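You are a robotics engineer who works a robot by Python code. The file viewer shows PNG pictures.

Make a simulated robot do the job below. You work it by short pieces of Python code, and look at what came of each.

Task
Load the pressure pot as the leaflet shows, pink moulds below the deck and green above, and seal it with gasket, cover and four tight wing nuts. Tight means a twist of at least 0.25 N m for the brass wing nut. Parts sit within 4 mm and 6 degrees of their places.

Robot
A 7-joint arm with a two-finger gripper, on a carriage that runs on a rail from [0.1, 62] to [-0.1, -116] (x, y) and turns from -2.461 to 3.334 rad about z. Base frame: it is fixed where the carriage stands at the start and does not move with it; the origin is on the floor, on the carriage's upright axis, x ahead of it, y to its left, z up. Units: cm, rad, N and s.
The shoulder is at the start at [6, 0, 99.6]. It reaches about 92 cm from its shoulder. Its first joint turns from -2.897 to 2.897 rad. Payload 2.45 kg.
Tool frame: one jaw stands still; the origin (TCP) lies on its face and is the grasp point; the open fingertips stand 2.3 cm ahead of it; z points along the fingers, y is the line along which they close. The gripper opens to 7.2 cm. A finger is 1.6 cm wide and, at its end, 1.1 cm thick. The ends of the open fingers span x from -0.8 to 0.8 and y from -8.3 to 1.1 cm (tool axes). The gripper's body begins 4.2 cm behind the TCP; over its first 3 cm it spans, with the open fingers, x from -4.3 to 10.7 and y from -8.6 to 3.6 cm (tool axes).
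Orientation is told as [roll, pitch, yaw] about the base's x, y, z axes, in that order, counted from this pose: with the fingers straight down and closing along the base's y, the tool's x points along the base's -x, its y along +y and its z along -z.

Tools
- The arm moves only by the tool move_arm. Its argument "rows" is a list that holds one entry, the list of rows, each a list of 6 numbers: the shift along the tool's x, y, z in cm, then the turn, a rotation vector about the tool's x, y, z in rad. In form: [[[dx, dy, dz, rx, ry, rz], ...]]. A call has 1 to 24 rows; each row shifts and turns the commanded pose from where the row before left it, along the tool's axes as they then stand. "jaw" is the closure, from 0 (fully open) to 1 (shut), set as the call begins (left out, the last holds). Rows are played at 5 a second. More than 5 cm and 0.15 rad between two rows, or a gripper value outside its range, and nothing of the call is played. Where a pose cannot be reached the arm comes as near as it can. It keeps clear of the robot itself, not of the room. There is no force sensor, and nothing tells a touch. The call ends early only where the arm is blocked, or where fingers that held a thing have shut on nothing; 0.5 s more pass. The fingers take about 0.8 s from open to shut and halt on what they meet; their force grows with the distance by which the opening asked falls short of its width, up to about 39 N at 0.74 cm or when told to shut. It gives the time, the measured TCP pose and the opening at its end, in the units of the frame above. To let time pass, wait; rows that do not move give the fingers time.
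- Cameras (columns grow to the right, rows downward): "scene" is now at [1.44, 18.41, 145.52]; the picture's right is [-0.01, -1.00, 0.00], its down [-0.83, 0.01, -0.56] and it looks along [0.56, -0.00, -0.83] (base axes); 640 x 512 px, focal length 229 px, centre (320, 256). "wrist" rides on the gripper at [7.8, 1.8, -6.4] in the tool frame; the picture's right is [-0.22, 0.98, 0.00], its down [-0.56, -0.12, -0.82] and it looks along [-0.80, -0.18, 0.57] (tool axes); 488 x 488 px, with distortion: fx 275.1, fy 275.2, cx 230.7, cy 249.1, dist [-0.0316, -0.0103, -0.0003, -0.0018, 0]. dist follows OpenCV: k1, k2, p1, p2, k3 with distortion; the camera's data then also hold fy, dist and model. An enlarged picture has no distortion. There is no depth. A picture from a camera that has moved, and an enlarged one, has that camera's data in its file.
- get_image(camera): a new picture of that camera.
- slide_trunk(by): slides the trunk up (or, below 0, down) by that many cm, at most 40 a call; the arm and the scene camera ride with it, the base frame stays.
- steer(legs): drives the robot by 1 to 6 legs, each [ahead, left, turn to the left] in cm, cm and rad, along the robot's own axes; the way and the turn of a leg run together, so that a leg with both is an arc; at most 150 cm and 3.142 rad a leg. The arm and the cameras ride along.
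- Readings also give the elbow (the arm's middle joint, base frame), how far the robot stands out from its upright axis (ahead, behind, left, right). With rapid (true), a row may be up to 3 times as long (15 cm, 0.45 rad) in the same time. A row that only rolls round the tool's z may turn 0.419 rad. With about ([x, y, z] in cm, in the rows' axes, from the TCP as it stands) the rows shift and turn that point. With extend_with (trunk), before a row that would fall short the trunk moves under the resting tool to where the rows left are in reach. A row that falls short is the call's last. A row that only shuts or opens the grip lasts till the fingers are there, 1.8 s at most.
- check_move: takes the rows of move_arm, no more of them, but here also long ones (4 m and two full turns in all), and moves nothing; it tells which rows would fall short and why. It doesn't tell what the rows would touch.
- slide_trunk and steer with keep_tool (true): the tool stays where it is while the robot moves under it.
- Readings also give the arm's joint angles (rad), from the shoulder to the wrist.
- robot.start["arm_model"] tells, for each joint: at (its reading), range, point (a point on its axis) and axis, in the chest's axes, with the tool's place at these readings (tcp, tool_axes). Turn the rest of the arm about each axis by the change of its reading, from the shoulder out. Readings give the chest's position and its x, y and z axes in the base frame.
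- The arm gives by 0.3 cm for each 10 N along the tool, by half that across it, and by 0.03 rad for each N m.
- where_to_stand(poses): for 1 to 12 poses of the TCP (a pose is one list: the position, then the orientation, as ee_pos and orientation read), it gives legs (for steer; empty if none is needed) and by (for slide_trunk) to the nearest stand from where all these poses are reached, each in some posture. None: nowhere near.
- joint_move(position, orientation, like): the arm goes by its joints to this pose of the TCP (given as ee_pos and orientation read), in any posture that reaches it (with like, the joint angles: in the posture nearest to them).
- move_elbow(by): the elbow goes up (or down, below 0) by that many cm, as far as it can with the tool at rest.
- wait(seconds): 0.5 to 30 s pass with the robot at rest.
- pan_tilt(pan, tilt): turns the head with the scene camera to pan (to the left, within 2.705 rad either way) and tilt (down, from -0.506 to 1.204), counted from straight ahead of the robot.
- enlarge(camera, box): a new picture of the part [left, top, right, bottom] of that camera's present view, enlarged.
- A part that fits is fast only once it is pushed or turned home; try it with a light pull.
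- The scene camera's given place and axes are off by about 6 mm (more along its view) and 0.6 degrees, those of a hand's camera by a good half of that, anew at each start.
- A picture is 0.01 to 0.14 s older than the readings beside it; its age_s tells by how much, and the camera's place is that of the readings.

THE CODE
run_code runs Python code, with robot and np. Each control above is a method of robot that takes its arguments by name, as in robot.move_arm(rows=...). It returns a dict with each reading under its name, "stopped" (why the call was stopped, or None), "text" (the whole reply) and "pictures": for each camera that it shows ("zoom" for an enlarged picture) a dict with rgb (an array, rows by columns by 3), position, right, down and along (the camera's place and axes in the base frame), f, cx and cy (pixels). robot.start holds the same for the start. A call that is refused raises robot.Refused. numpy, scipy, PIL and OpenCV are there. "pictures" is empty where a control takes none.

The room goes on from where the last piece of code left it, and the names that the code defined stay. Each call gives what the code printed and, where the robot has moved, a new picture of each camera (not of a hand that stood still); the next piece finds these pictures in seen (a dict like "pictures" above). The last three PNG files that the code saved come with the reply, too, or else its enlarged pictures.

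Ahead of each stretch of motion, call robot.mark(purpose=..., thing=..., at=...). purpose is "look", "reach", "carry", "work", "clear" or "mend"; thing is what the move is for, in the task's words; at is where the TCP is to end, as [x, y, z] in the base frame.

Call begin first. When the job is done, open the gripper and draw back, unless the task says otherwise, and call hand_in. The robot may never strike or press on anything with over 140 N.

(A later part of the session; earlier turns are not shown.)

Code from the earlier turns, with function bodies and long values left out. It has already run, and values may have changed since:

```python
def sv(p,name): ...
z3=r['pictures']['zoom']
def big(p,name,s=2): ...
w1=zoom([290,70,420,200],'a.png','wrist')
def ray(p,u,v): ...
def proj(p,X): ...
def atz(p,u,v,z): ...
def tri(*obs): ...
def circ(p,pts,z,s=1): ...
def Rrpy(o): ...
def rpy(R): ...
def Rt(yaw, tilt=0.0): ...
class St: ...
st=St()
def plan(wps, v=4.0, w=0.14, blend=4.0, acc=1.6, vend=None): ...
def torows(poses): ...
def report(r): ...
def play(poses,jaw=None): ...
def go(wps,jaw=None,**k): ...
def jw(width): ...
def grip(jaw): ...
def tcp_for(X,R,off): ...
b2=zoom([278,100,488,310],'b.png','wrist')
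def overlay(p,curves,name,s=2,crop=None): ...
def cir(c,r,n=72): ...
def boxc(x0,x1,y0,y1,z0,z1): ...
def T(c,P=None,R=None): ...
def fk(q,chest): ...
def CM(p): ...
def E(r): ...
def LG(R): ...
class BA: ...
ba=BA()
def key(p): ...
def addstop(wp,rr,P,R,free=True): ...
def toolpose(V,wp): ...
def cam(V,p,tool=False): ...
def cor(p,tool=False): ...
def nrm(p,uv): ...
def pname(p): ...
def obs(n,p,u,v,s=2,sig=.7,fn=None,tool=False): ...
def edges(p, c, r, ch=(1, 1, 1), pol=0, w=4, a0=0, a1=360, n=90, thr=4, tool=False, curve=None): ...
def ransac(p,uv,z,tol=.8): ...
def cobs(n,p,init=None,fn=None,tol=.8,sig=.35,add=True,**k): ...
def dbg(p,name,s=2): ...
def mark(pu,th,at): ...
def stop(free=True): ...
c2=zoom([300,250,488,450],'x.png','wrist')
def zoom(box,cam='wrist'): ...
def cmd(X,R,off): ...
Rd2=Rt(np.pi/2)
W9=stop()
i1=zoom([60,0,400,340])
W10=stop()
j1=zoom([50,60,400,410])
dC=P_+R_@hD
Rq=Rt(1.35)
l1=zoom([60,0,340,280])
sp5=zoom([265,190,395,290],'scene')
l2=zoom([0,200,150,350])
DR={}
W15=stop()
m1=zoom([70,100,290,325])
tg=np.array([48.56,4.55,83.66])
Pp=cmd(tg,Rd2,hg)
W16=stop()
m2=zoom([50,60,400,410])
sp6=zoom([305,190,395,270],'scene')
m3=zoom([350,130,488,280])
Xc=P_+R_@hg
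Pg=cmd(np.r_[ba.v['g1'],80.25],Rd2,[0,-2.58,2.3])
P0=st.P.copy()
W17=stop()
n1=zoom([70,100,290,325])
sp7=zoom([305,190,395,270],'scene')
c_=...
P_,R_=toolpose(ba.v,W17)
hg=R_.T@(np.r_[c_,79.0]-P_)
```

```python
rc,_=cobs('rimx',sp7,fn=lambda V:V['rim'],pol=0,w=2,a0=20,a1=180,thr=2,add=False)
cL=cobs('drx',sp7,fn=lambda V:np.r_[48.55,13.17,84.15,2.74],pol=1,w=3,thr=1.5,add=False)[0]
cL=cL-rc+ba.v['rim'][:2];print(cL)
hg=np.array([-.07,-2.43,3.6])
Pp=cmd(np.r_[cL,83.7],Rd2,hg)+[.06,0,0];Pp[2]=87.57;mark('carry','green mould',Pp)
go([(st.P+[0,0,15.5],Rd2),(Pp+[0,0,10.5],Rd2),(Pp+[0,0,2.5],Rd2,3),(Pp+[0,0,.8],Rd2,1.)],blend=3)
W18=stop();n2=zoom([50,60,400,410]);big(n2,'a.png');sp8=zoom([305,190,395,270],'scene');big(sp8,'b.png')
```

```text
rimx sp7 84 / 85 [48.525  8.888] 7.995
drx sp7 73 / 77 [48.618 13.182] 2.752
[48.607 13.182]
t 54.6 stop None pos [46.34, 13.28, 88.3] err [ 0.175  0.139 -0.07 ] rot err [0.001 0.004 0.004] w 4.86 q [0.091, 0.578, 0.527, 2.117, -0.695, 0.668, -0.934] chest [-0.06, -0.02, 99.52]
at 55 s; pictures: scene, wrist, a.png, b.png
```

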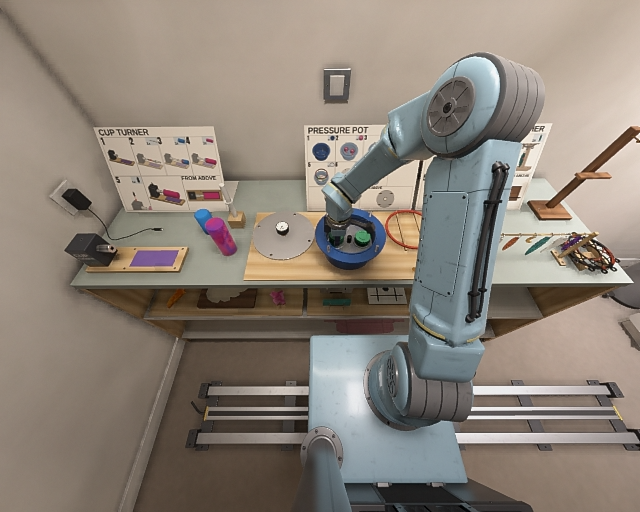

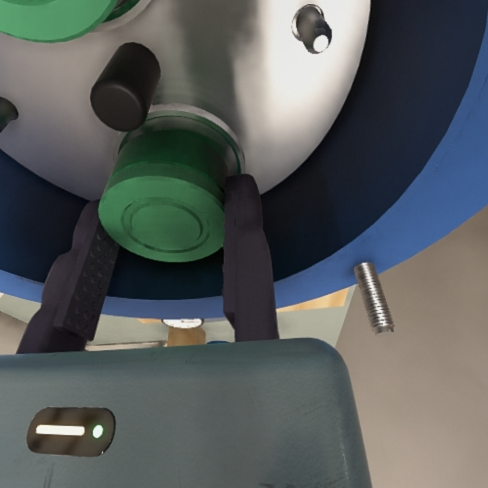

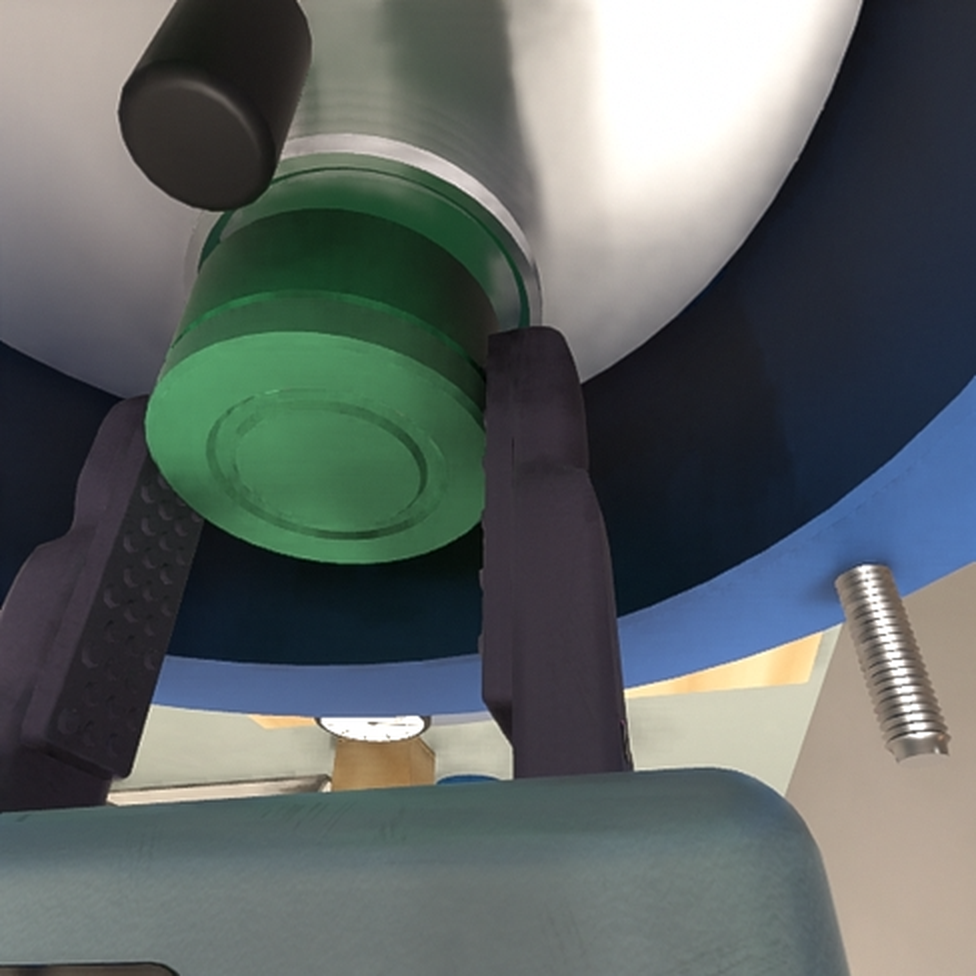

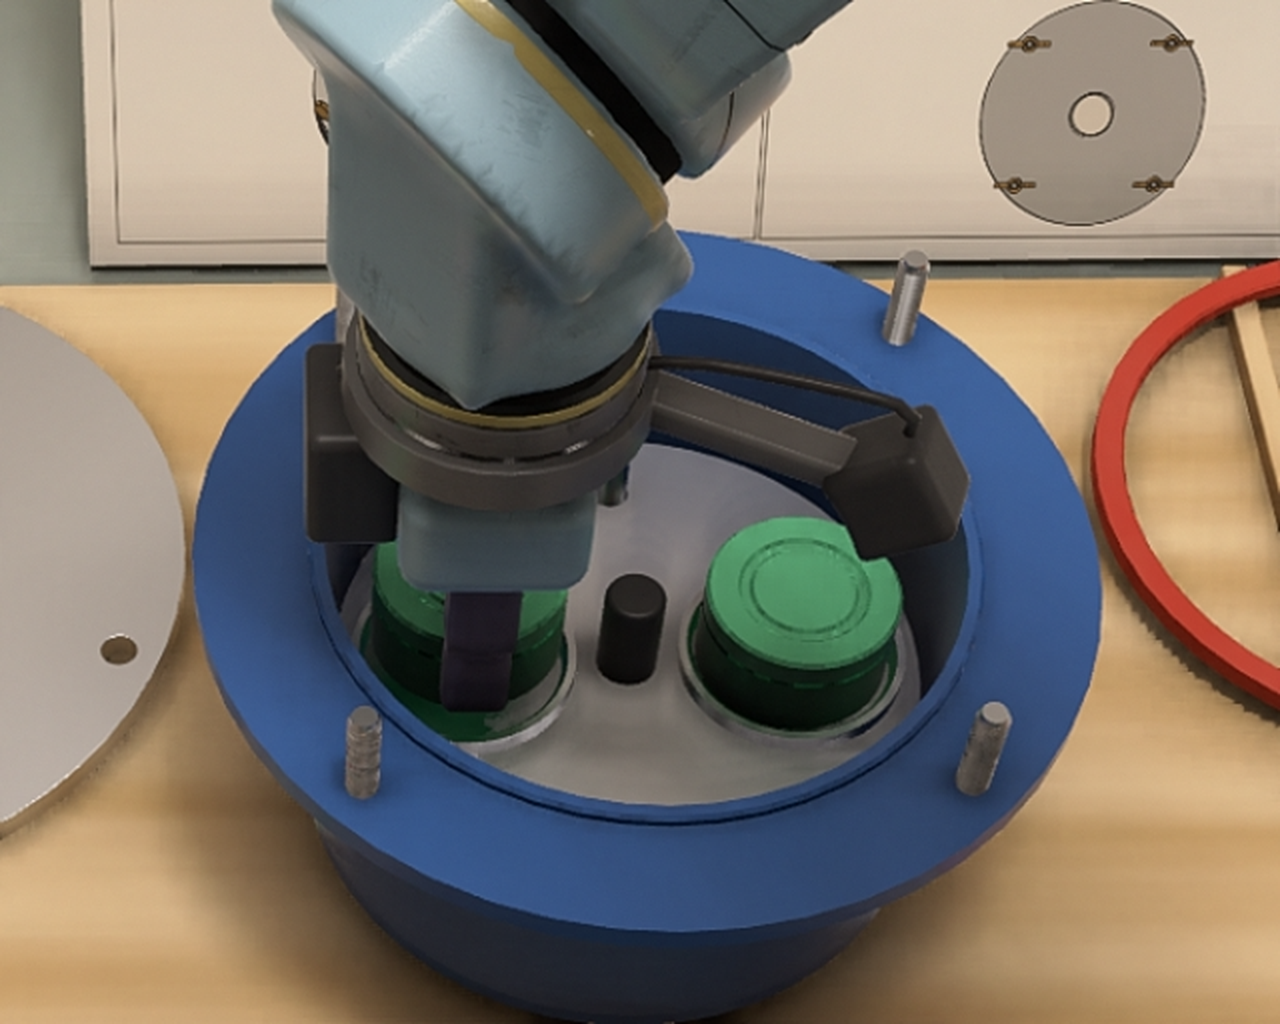

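```python
n3=zoom([270,0,370,100]);big(n3,'a.png')
obs('pinN',W18,321,44.5,1,sig=.7);obs('stNLt',n2,921,756);ba.solve()
P_,R_=toolpose(ba.v,W18);print(P_-st.P,P_+R_@hg)
for z in (86.3,86.5,86.7): cobs('gR',sp8,fn=lambda V:np.r_[48.6,4.55,z,2.48],ch=(-.3,1,-.3),pol=-1,w=5,add=False)
print(atz(cor(sp8),636/2,595/2,86.4),atz(cor(sp8),805/2,584/2,86.4))
q=cor(n2)
for z in (84.4,84.6,84.8): print(z,[np.linalg.norm(atz(q,u/2,v/2,z)[:2]-(P_+R_@hg)[:2]).round(2) for u,v in [(230,237),(330,207),(420,230),(480,290)]])
print(circ(q,[(205,250),(290,174),(360,170),(450,203),(515,270),(528,320)],84.2,2))
```

```text
large residuals {'T8': 2.8, 'T13': 3.0, 'T14': 2.3, 'T18': 2.5}
[ 0.192 -0.065 -0.053] [48.777 13.159 84.711]
gR sp8 73 / 87 [48.814  4.543] 2.492
gR sp8 71 / 85 [48.656  4.59 ] 2.484
gR sp8 72 / 83 [48.491  4.639] 2.473
[48.672  8.883 86.4  ] [48.993  4.525 86.4  ]
84.4 [np.float64(2.41), np.float64(2.29), np.float64(2.29), np.float64(2.28)]
84.6 [np.float64(2.46), np.float64(2.41), np.float64(2.41), np.float64(2.35)]
84.8 [np.float64(2.52), np.float64(2.53), np.float64(2.54), np.float64(2.43)]
(array([48.61, 13.19]), np.float64(2.73), np.float64(0.03))
at 55 s; pictures: a.png
```

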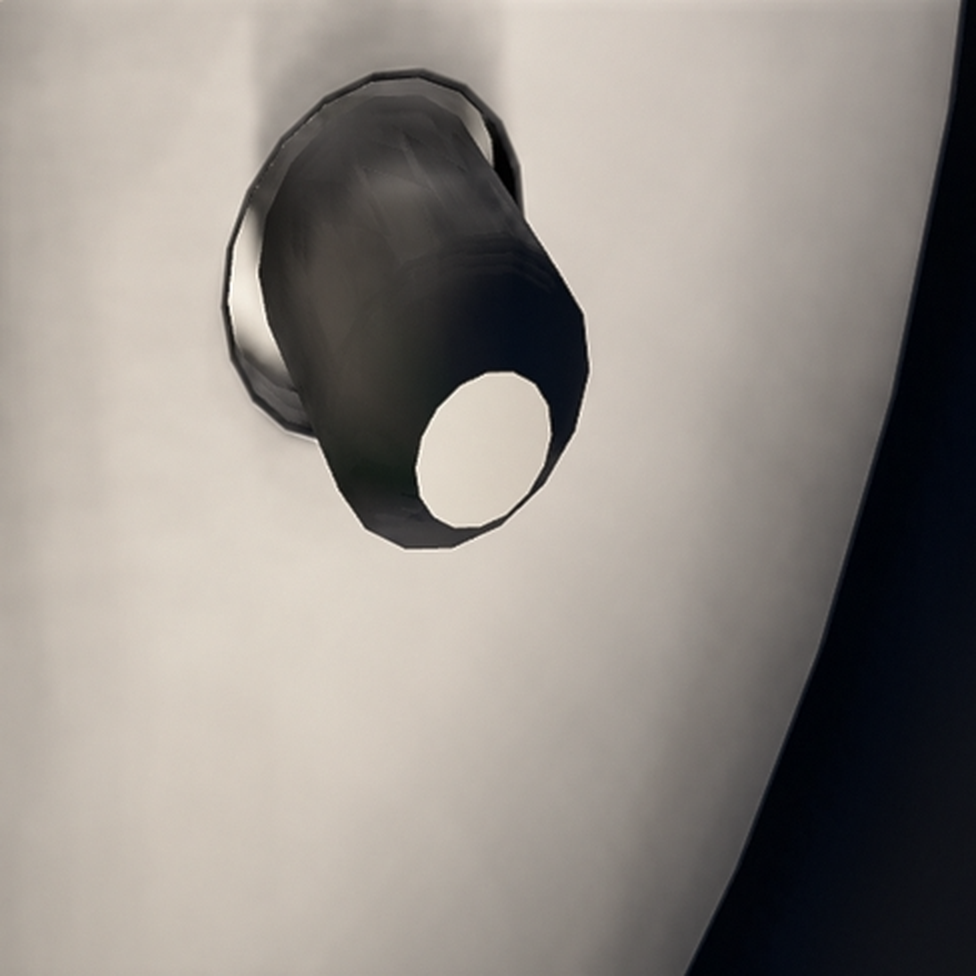

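```python
ba.terms.pop('pinN@W18');obs('pinN',n3,484,450)
go([(st.P+[-.14,.02,-.25],Rd2,.4),(st.P+[-.14,.02,-.93],Rd2,.5)],blend=.1)
W19=stop(False);n4=zoom([50,60,400,410]);big(n4,'a.png');n5=zoom([0,0,200,200]);big(n5,'b.png')
# gasket and lip sizes
ba.solve()
q=cor(c2);ba.show('dk')
sg=zoom([380,200,450,260],'scene');big(sg,'c.png')
```

```text
t 55.5 stop None pos [46.07, 13.1, 87.35] err [ 0.045 -0.061 -0.09 ] rot err [0.001 0.004 0.002] w 4.86 q [0.077, 0.592, 0.51, 2.131, -0.705, 0.637, -0.906] chest [-0.06, -0.02, 99.51]
large residuals {'T8': 2.8, 'T13': 3.0, 'T14': 2.2, 'T18': 2.9}
dk [ 57.366 -15.12   80.154   7.689] +- [0.027 0.025 0.046 0.009]
at 56 s; pictures: scene, wrist, a.png, b.png, c.png
```

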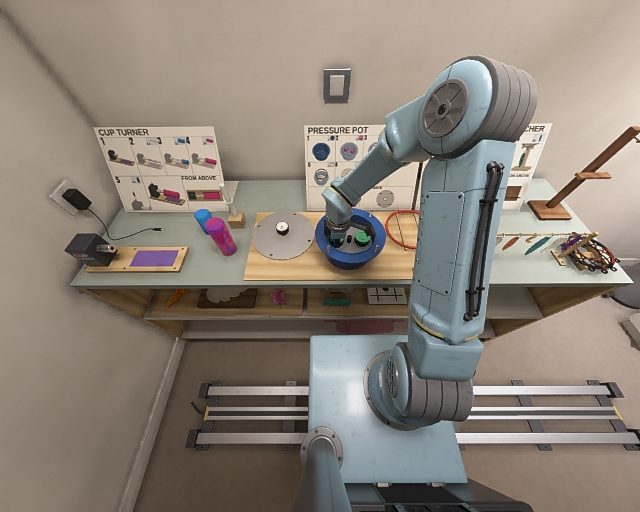

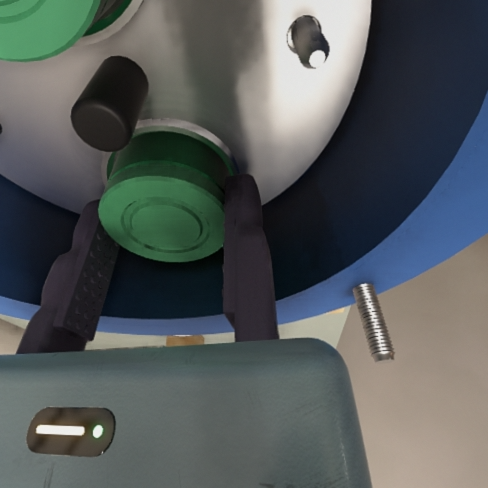

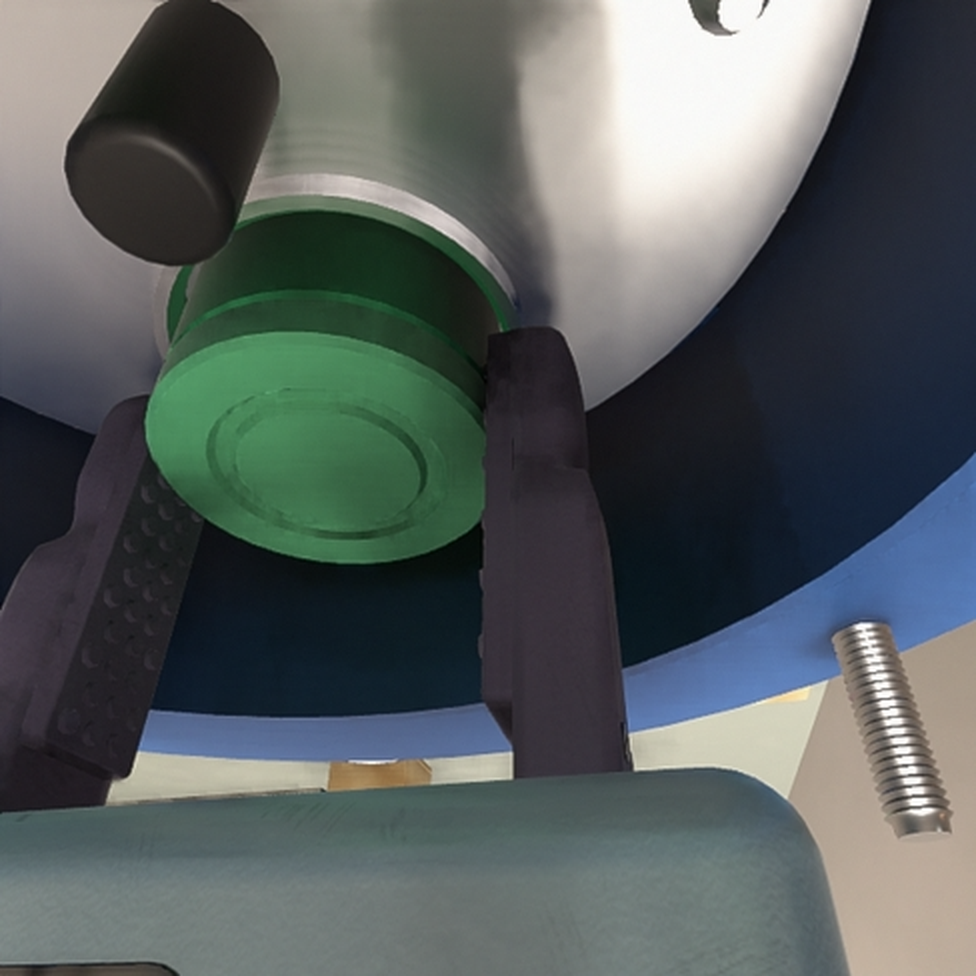

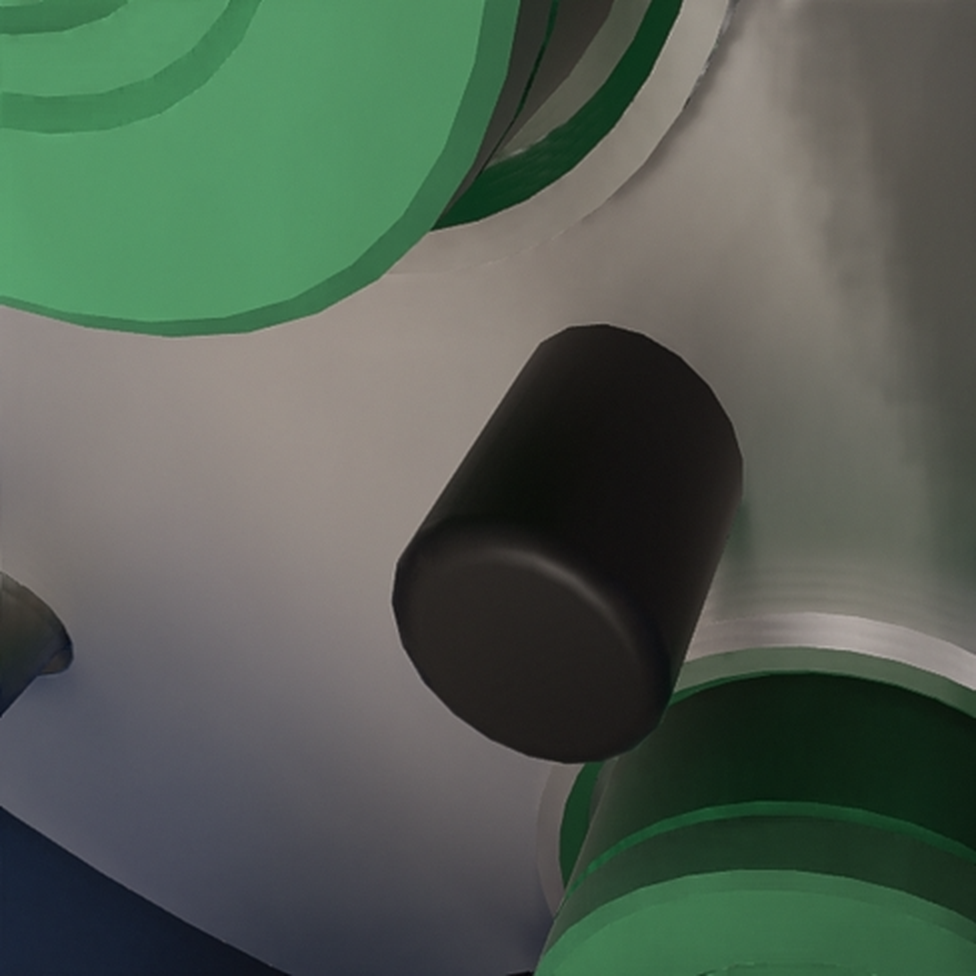

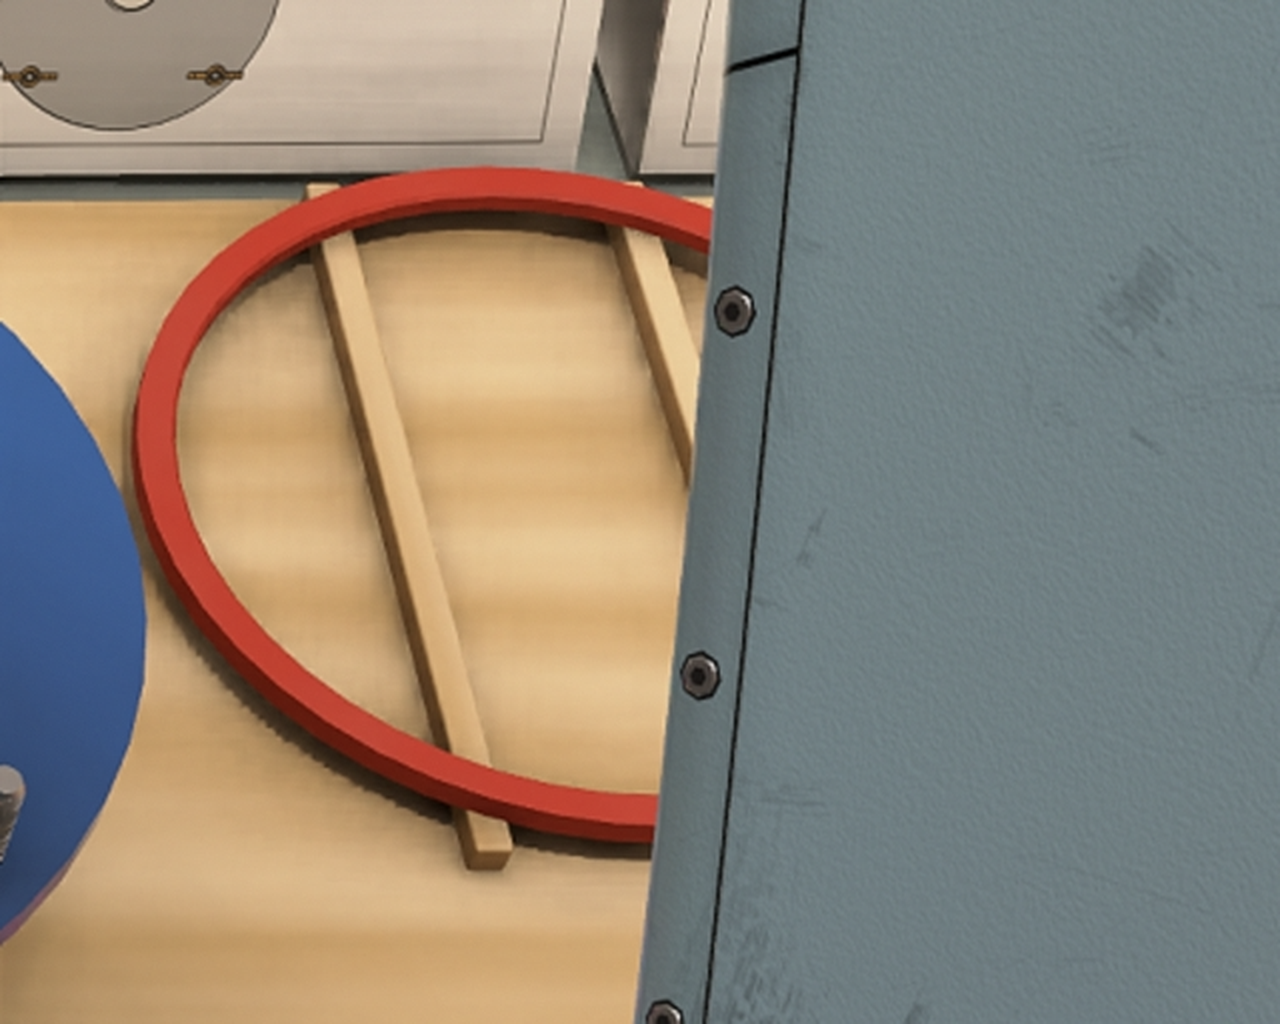

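```python
def redtop(p):
    a=p['rgb'].astype(float);q=dict(p);m=np.clip(a[...,0]-1.25*a[...,1],0,255);q['rgb']=np.stack([m]*3,-1);return q
b2r,c2r,i1r,j1r,w1r,z3r,W9r,W10r=[redtop(p) for p in (b2,c2,i1,j1,w1,z3,W9,W10)]
ba.var('gk',[57.35,-15.13,80.3,9.4,8.5])
for it in range(2):
  for p in (b2r,c2r,i1r,w1r,z3r):
    cobs('gko',p,fn=lambda V:V['gk'][:4],pol=-1,w=6,n=180,tol=1.)
    cobs('gki',p,fn=lambda V:V['gk'][[0,1,2,4]],pol=1,w=6,n=180,tol=1.)
  ba.solve()
ba.show('gk','rim')
g=ba.v['gk']
overlay(cor(c2),[cir(g[:3],g[3],200),cir(g[:3],g[4],200),cir(g[:3]-[0,0,.5],g[4],200),cir(g[:3]-[0,0,.5],g[3],200)],'a.png')
g=ba.v['rim']
overlay(cor(m2),[cir(g[:3],g[3],200),cir(g[:3],8.3,200),cir(g[:3]-[0,0,.3],8.3,200),cir(g[:3]-[0,0,.3],11.6,200)],'b.png')
g=ba.v['stNRt']
overlay(cor(m3),[cir(g,.32),cir(g-[0,0,.2],.4),cir(np.r_[g[:2],88.4],.4)],'c.png')
```

```text
Traceback (most recent call last):
  File "code39", line 7, in <module>
    cobs('gko',p,fn=lambda V:V['gk'][:4],pol=-1,w=6,n=180,tol=1.)
    ~~~~^^^^^^^^^^^^^^^^^^^^^^^^^^^^^^^^^^^^^^^^^^^^^^^^^^^^^^^^^
TypeError: cobs() got multiple values for argument 'n'
at 56 s; pictures: none, as the robot has not moved
```

```python
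for it in range(2):
  for p in (b2r,c2r,i1r,w1r,z3r):
    cobs('gko',p,fn=lambda V:V['gk'][:4],pol=-1,w=6,tol=1.)
    cobs('gki',p,fn=lambda V:V['gk'][[0,1,2,4]],pol=1,w=6,tol=1.)
  ba.solve()
ba.show('gk','rim')
g=ba.v['gk']
overlay(cor(c2),[cir(g[:3],g[3],200),cir(g[:3],g[4],200),cir(g[:3]-[0,0,.5],g[4],200),cir(g[:3]-[0,0,.5],g[3],200)],'a.png')
g=ba.v['rim']
overlay(cor(m2),[cir(g[:3],g[3],200),cir(g[:3],8.3,200),cir(g[:3]-[0,0,.3],8.3,200),cir(g[:3]-[0,0,.3],11.6,200)],'b.png')
g=ba.v['stNRt']
overlay(cor(m3),[cir(g,.32),cir(g-[0,0,.2],.4),cir(np.r_[g[:2],88.4],.4)],'c.png')
```

```text
gko b2r 53 / 64 [ 57.361 -15.122] 9.377
gki b2r 60 / 65 [ 57.348 -15.111] 8.479
gko c2r 25 / 28 [ 57.295 -15.215] 9.252
gki c2r 33 / 33 [ 57.18  -15.095] 8.318
gko i1r 37 / 38 [ 57.368 -15.079] 9.361
gki i1r 44 / 44 [ 57.4  -15.09] 8.488
gko w1r 58 / 90 [ 57.407 -15.09 ] 9.353
gki w1r 73 / 90 [ 57.39  -15.127] 8.496
gko z3r 58 / 90 [ 57.372 -15.133] 9.364
gki z3r 68 / 90 [ 57.378 -15.12 ] 8.5
large residuals {'T2': 2.2, 'dk@c2': 2.2, 'T8': 2.7, 'T13': 2.9, 'T14': 2.2, 'T18': 2.9, 'gko@c2r': 4.7, 'gki@c2r': 5.4}
gko b2r 54 / 64 [ 57.345 -15.107] 9.395
gki b2r 56 / 64 [ 57.359 -15.103] 8.482
gko c2r 29 / 31 [ 57.321 -15.242] 9.285
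gki c2r 33 / 33 [ 57.208 -15.121] 8.35
gko i1r 38 / 39 [ 57.35  -15.101] 9.365
gki i1r 45 / 47 [ 57.383 -15.113] 8.492
gko w1r 59 / 90 [ 57.394 -15.095] 9.357
gki w1r 75 / 90 [ 57.385 -15.119] 8.495
gko z3r 59 / 90 [ 57.364 -15.123] 9.37
gki z3r 70 / 90 [ 57.384 -15.119] 8.496
large residuals {'T2': 2.6, 'dk@c2': 2.3, 'T8': 2.7, 'T13': 2.9, 'T14': 2.2, 'T18': 2.9, 'gko@b2r': 2.7, 'gko@c2r': 6.1, 'gki@c2r': 5.5}
gk [ 57.369 -15.119  80.27    9.381   8.486] +- [0.023 0.023 0.044 0.008 0.007]
rim [48.515  8.883 88.706  7.984] +- [0.015 0.017 0.044 0.009]
at 56 s; pictures: a.png, b.png, c.png
```

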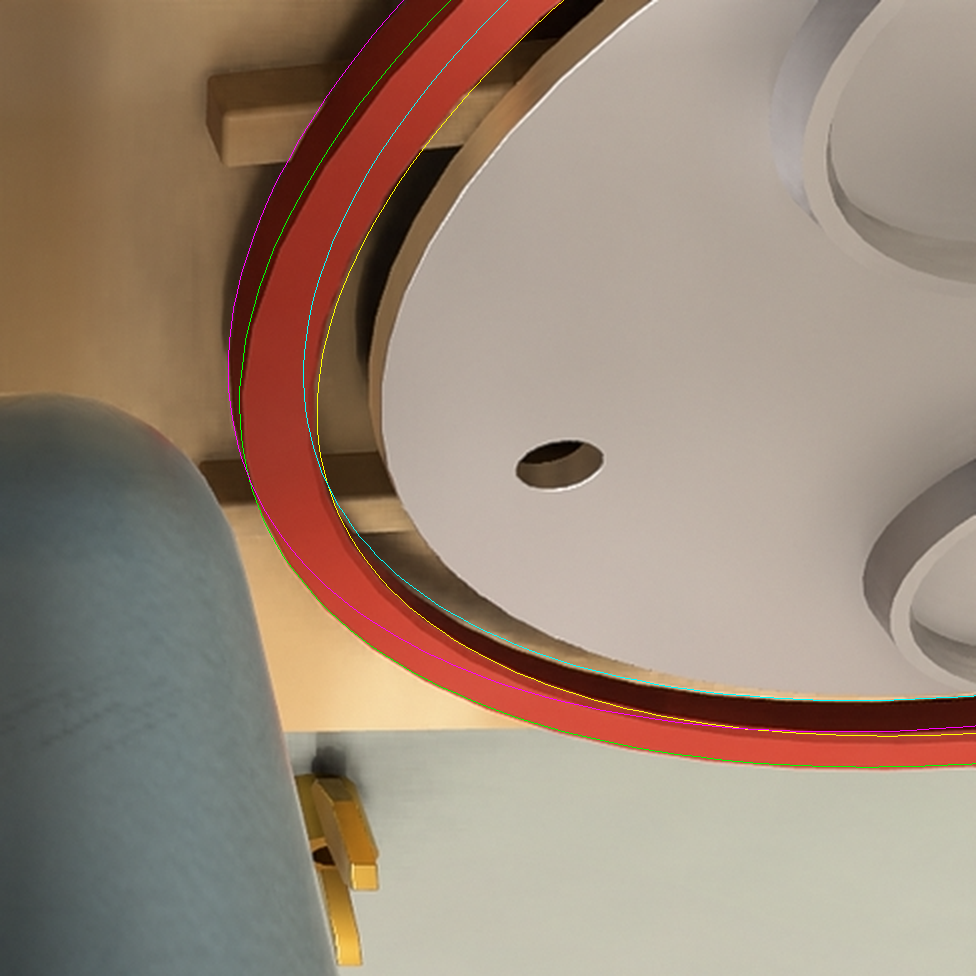

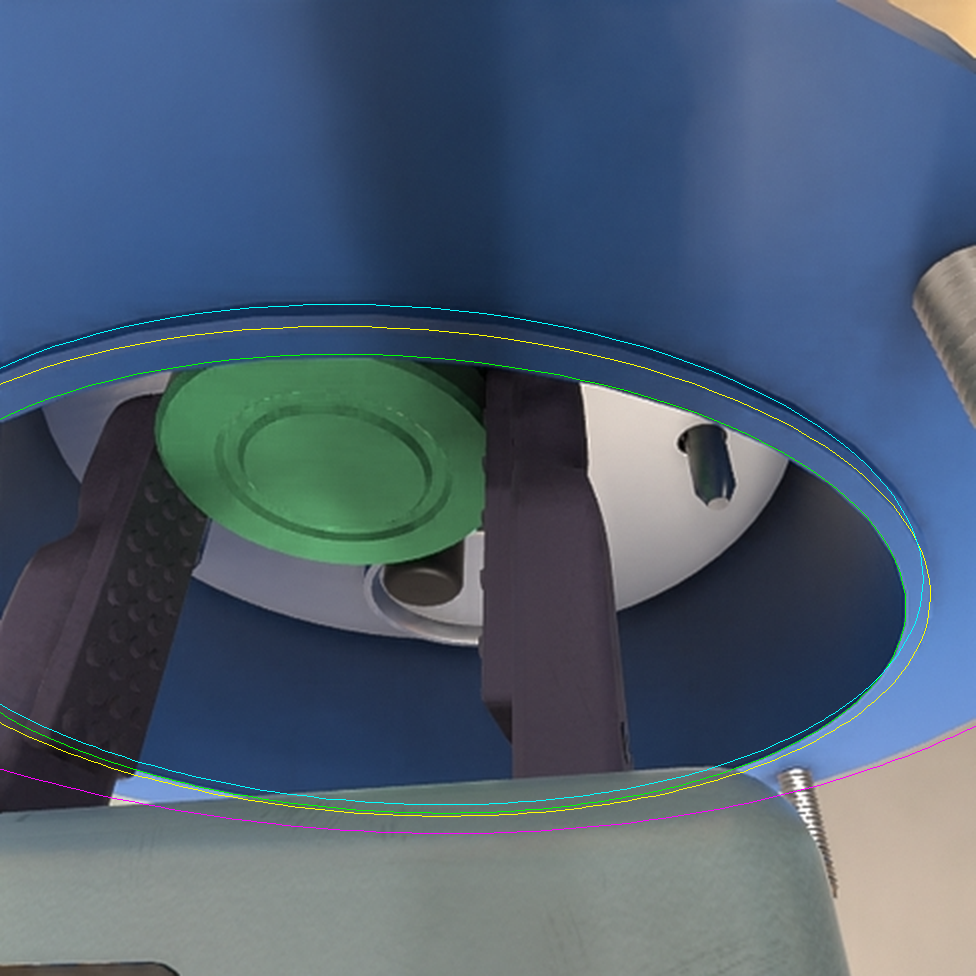

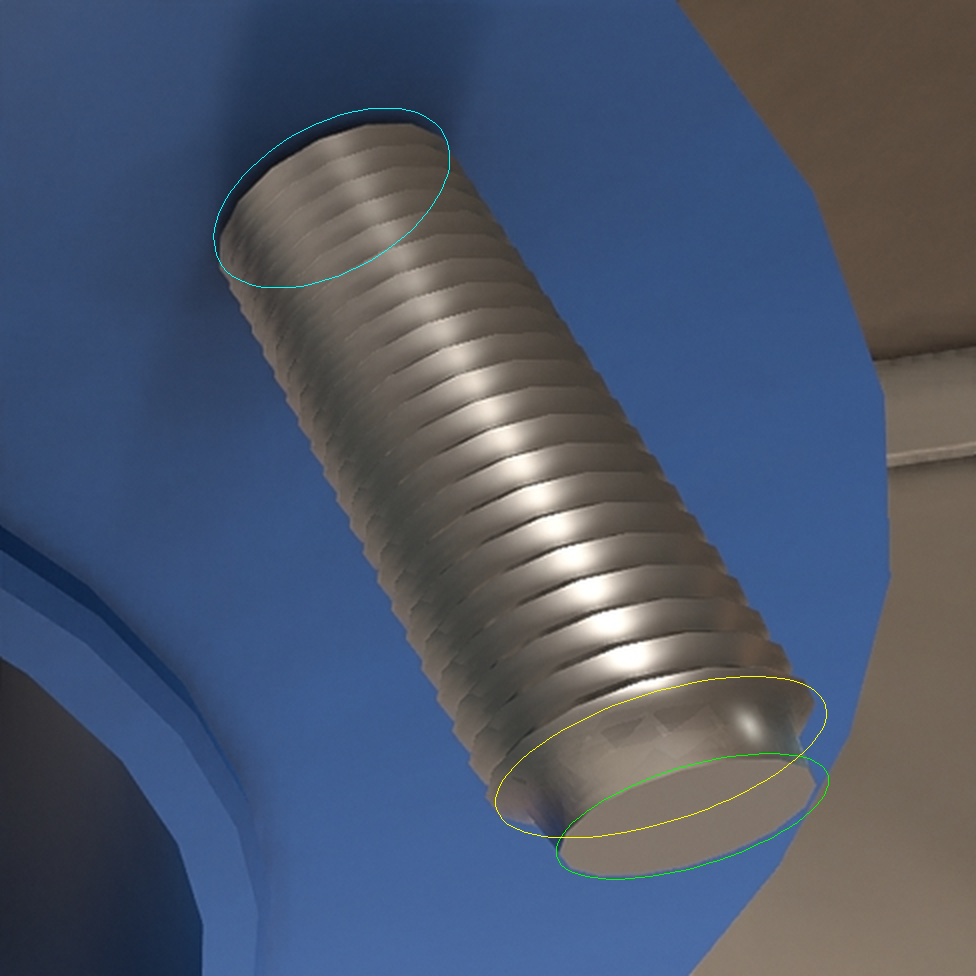

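```python
for k in ('gko@c2r','gki@c2r','dk@c2'): ba.terms.pop(k)
ba.solve();ba.show('gk','d0')
g=ba.v['gk'];Pg=cmd([g[0]-9.4-.08,g[1],79.88],Rd2,[0,0,2.3])
mark('clear','green mould',st.P+[-.3,0,10]);grip(jw(5.8));P0=st.P.copy()
mark('reach','gasket',Pg)
go([(P0+[-.35,0,.6],Rd2,1),(P0+[-.35,0,10],Rd2),(np.r_[Pg[:2]+[-.4,0],P0[2]+10],Rd2),(Pg+[-.4,0,3.],Rd2)],blend=3)
W20=stop();o1=zoom([0,0,400,400]);big(o1,'a.png');sp9=zoom([305,190,395,270],'scene');big(sp9,'b.png')
```

```text
large residuals {'T8': 2.7, 'T13': 2.9, 'T14': 2.3, 'T18': 2.9, 'gko@b2r': 2.5}
gk [ 57.349 -15.112  80.294   9.379   8.483] +- [0.024 0.023 0.045 0.009 0.008]
d0 [ 0.077 -0.03  -0.037  0.001  0.     0.002] +- [0.021 0.021 0.023 0.001 0.001 0.001]
t 56.1 stop None pos [46.06, 13.1, 87.36] err [ 0.035 -0.061 -0.08 ] rot err [0.001 0.004 0.002] w 5.73 q [0.077, 0.59, 0.51, 2.131, -0.705, 0.637, -0.906] chest [-0.07, -0.02, 99.52]
t 59.7 stop None pos [47.53, -15.02, 85.12] err [ 0.138  0.062 -0.097] rot err [0.001 0.003 0.003] w 5.73 q [0.677, 0.656, 0.435, 2.073, -0.691, 0.609, -1.581] chest [-0.07, -0.02, 99.51]
at 60 s; pictures: scene, wrist, a.png, b.png
```

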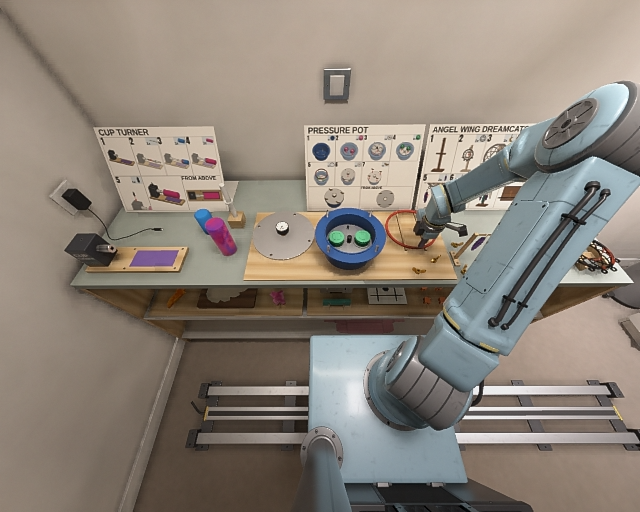

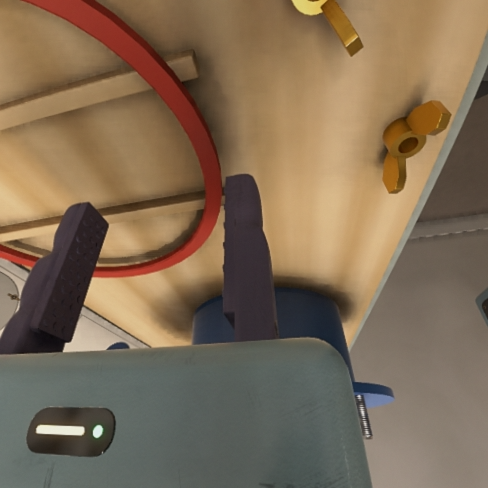

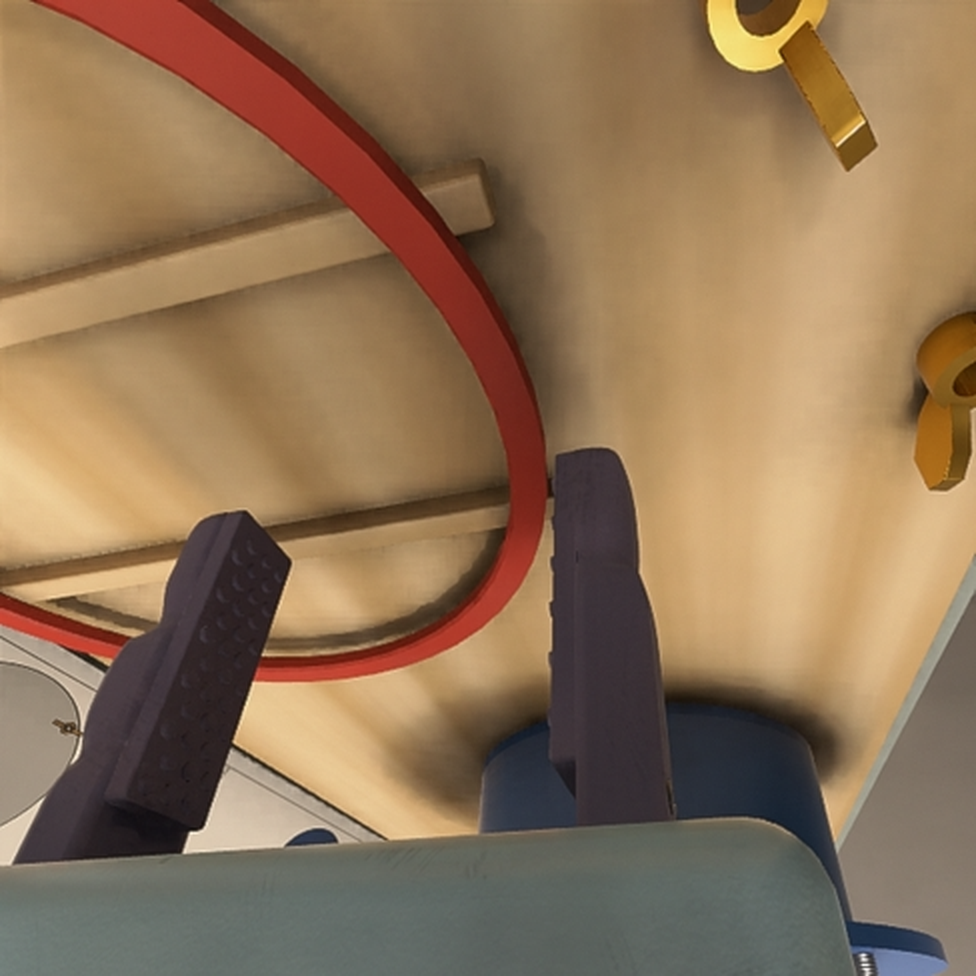

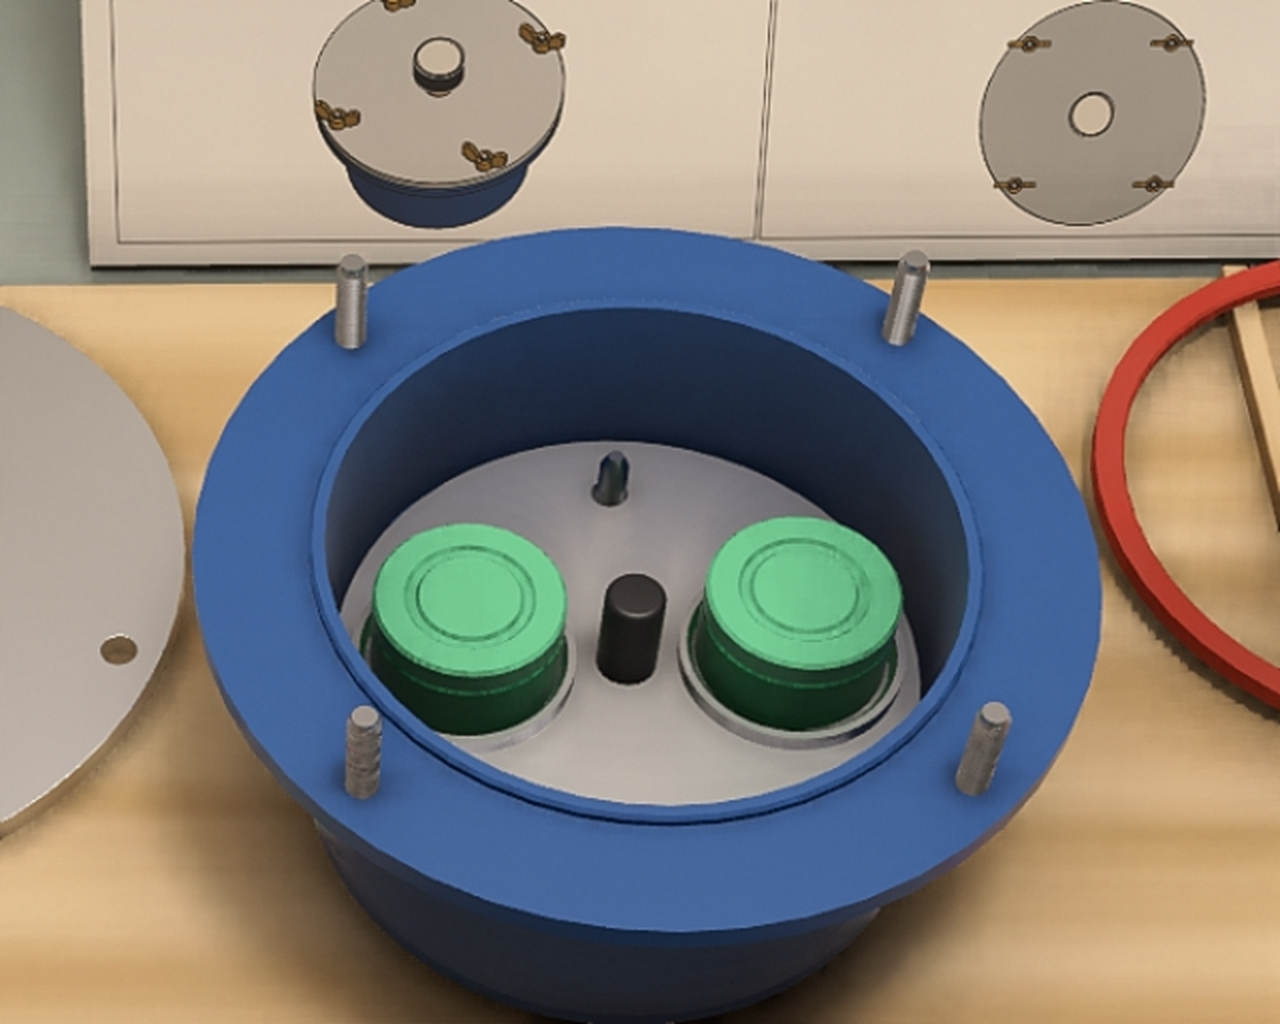

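```python
o2=zoom([360,85,475,200]);big(o2,'c.png');o3=zoom([270,0,380,110])
for s_ in (1,-1): cobs('gR',sp9,fn=lambda V:np.r_[48.6,8.88+4.3*s_,86.45,2.48],ch=(-.3,1,-.3),pol=-1,w=5,add=False)
o1r=redtop(o1)
cobs('gko',o1r,fn=lambda V:V['gk'][:4],pol=-1,w=6,tol=1.2,sig=.7);cobs('gki',o1r,fn=lambda V:V['gk'][[0,1,2,4]],pol=1,w=6,tol=1.2,sig=.7)
ba.solve();P_,R_=toolpose(ba.v,W20);e=P_-st.P;print(e);ba.show('gk')
g=ba.v['gk'];Pg=tcp_for([g[0]-9.4-.04,g[1],79.88],Rd2,[0,0,2.3])-e
mark('reach','gasket',Pg)
go([(Pg+[-.3,0,.3],Rd2,1.),(Pg,Rd2,.4)],jaw=jw(2.0),blend=.2)
grip(1)
W21=stop();o4=zoom([0,0,400,400]);big(o4,'a.png');o5=zoom([160,130,290,260]);big(o5,'b.png')
```

```text
gR sp9 71 / 90 [48.528 13.141] 2.484
gR sp9 85 / 90 [48.689  4.573] 2.491
gko o1r 41 / 43 [ 57.562 -15.18 ] 9.56
gki o1r 45 / 46 [ 56.997 -15.198] 8.07
large residuals {'T8': 2.7, 'T11': 2.1, 'T13': 2.9, 'T14': 2.1, 'T18': 2.9, 'gko@b2r': 2.3, 'gko@o1r': 4.1, 'gki@o1r': 6.4}
[ 0.078  0.074 -0.046]
gk [ 57.365 -15.12   80.272   9.39    8.479] +- [0.022 0.022 0.044 0.008 0.008]
t 61.0 stop None pos [47.89, -15.28, 82.21] err [ 0.042 -0.086 -0.016] rot err [0.001 0.003 0.003] w 1.99 q [0.641, 0.719, 0.386, 2.061, -0.717, 0.545, -1.531] chest [-0.07, -0.03, 99.51]
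t 61.8 stop None pos [47.89, -15.27, 82.23] err [ 0.042 -0.076  0.004] rot err [0.001 0.003 0.003] w 0.76 q [0.641, 0.719, 0.386, 2.061, -0.717, 0.545, -1.531] chest [-0.07, -0.02, 99.51]
at 62 s; pictures: scene, wrist, c.png, a.png, b.png
```

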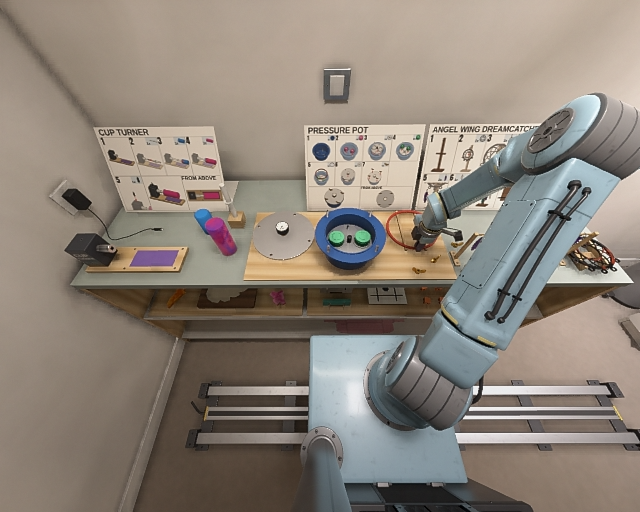

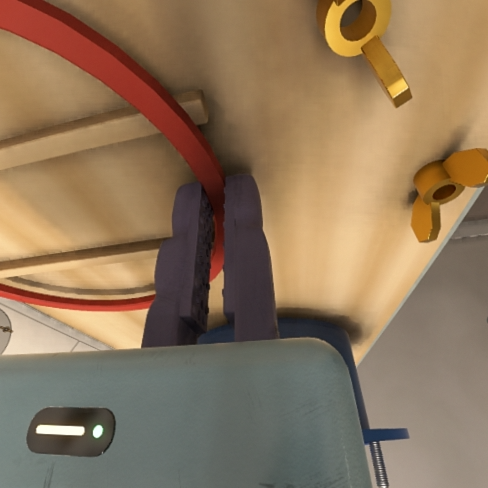

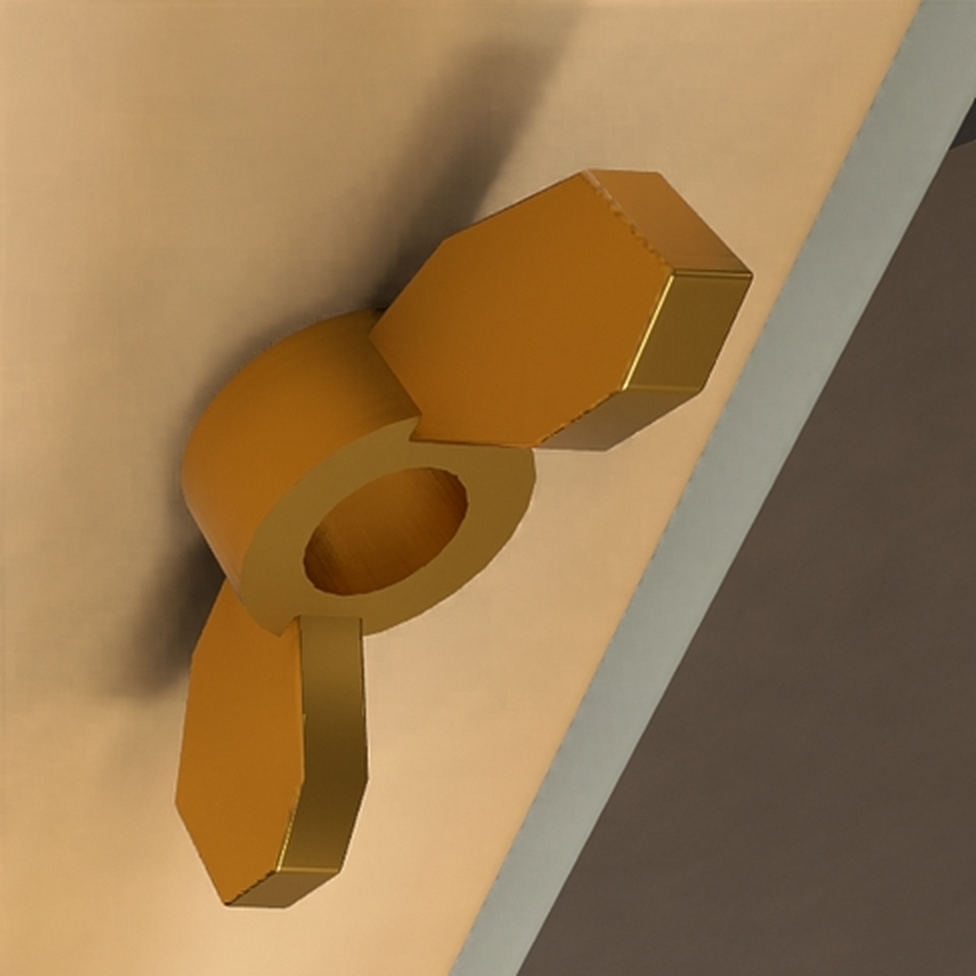

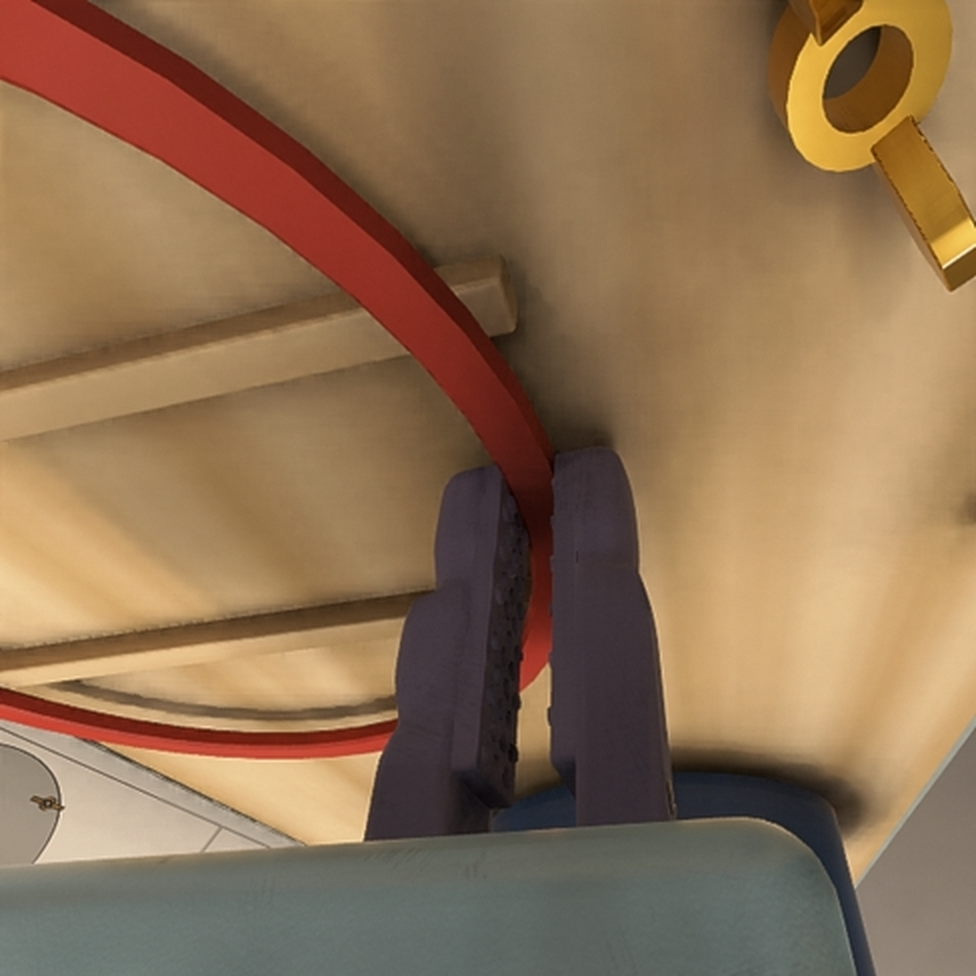

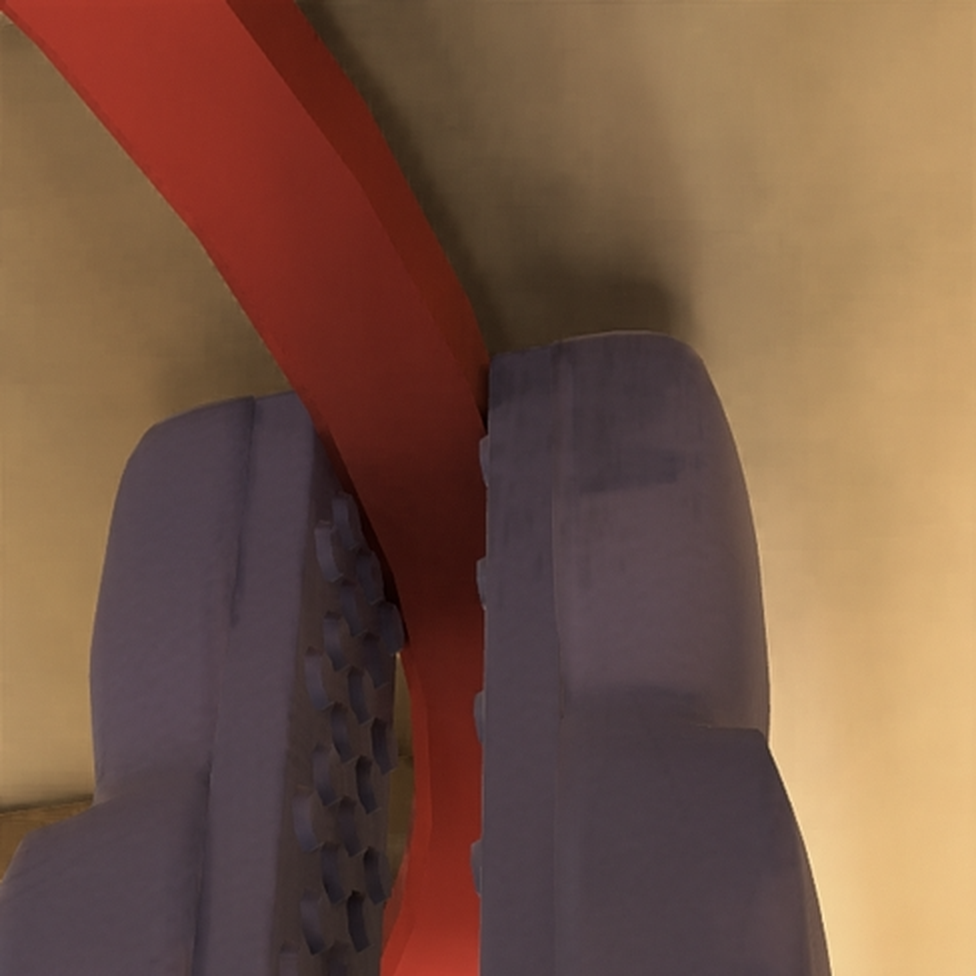

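```python
o6=zoom([305,0,425,120]);o7=zoom([388,145,488,245])
sg0=zoom([375,195,455,265],'scene')
for k in ('gko@o1r','gki@o1r'): ba.terms.pop(k)
mark('carry','gasket',[39.1,8.9,91])
go([(st.P+[0,0,3.5],Rd2,1.5)])
W22=stop();o8=zoom([0,0,400,400]);big(o8,'a.png');sg1=zoom([375,195,455,265],'scene');big(sg1,'b.png')
```

```text
t 62.8 stop None pos [47.86, -15.12, 85.72] err [ 0.012  0.074 -0.006] rot err [-0.     0.006  0.002] w 0.76 q [0.682, 0.651, 0.443, 2.056, -0.686, 0.639, -1.6] chest [-0.06, -0.02, 99.5]
at 63 s; pictures: scene, wrist, a.png, b.png
```

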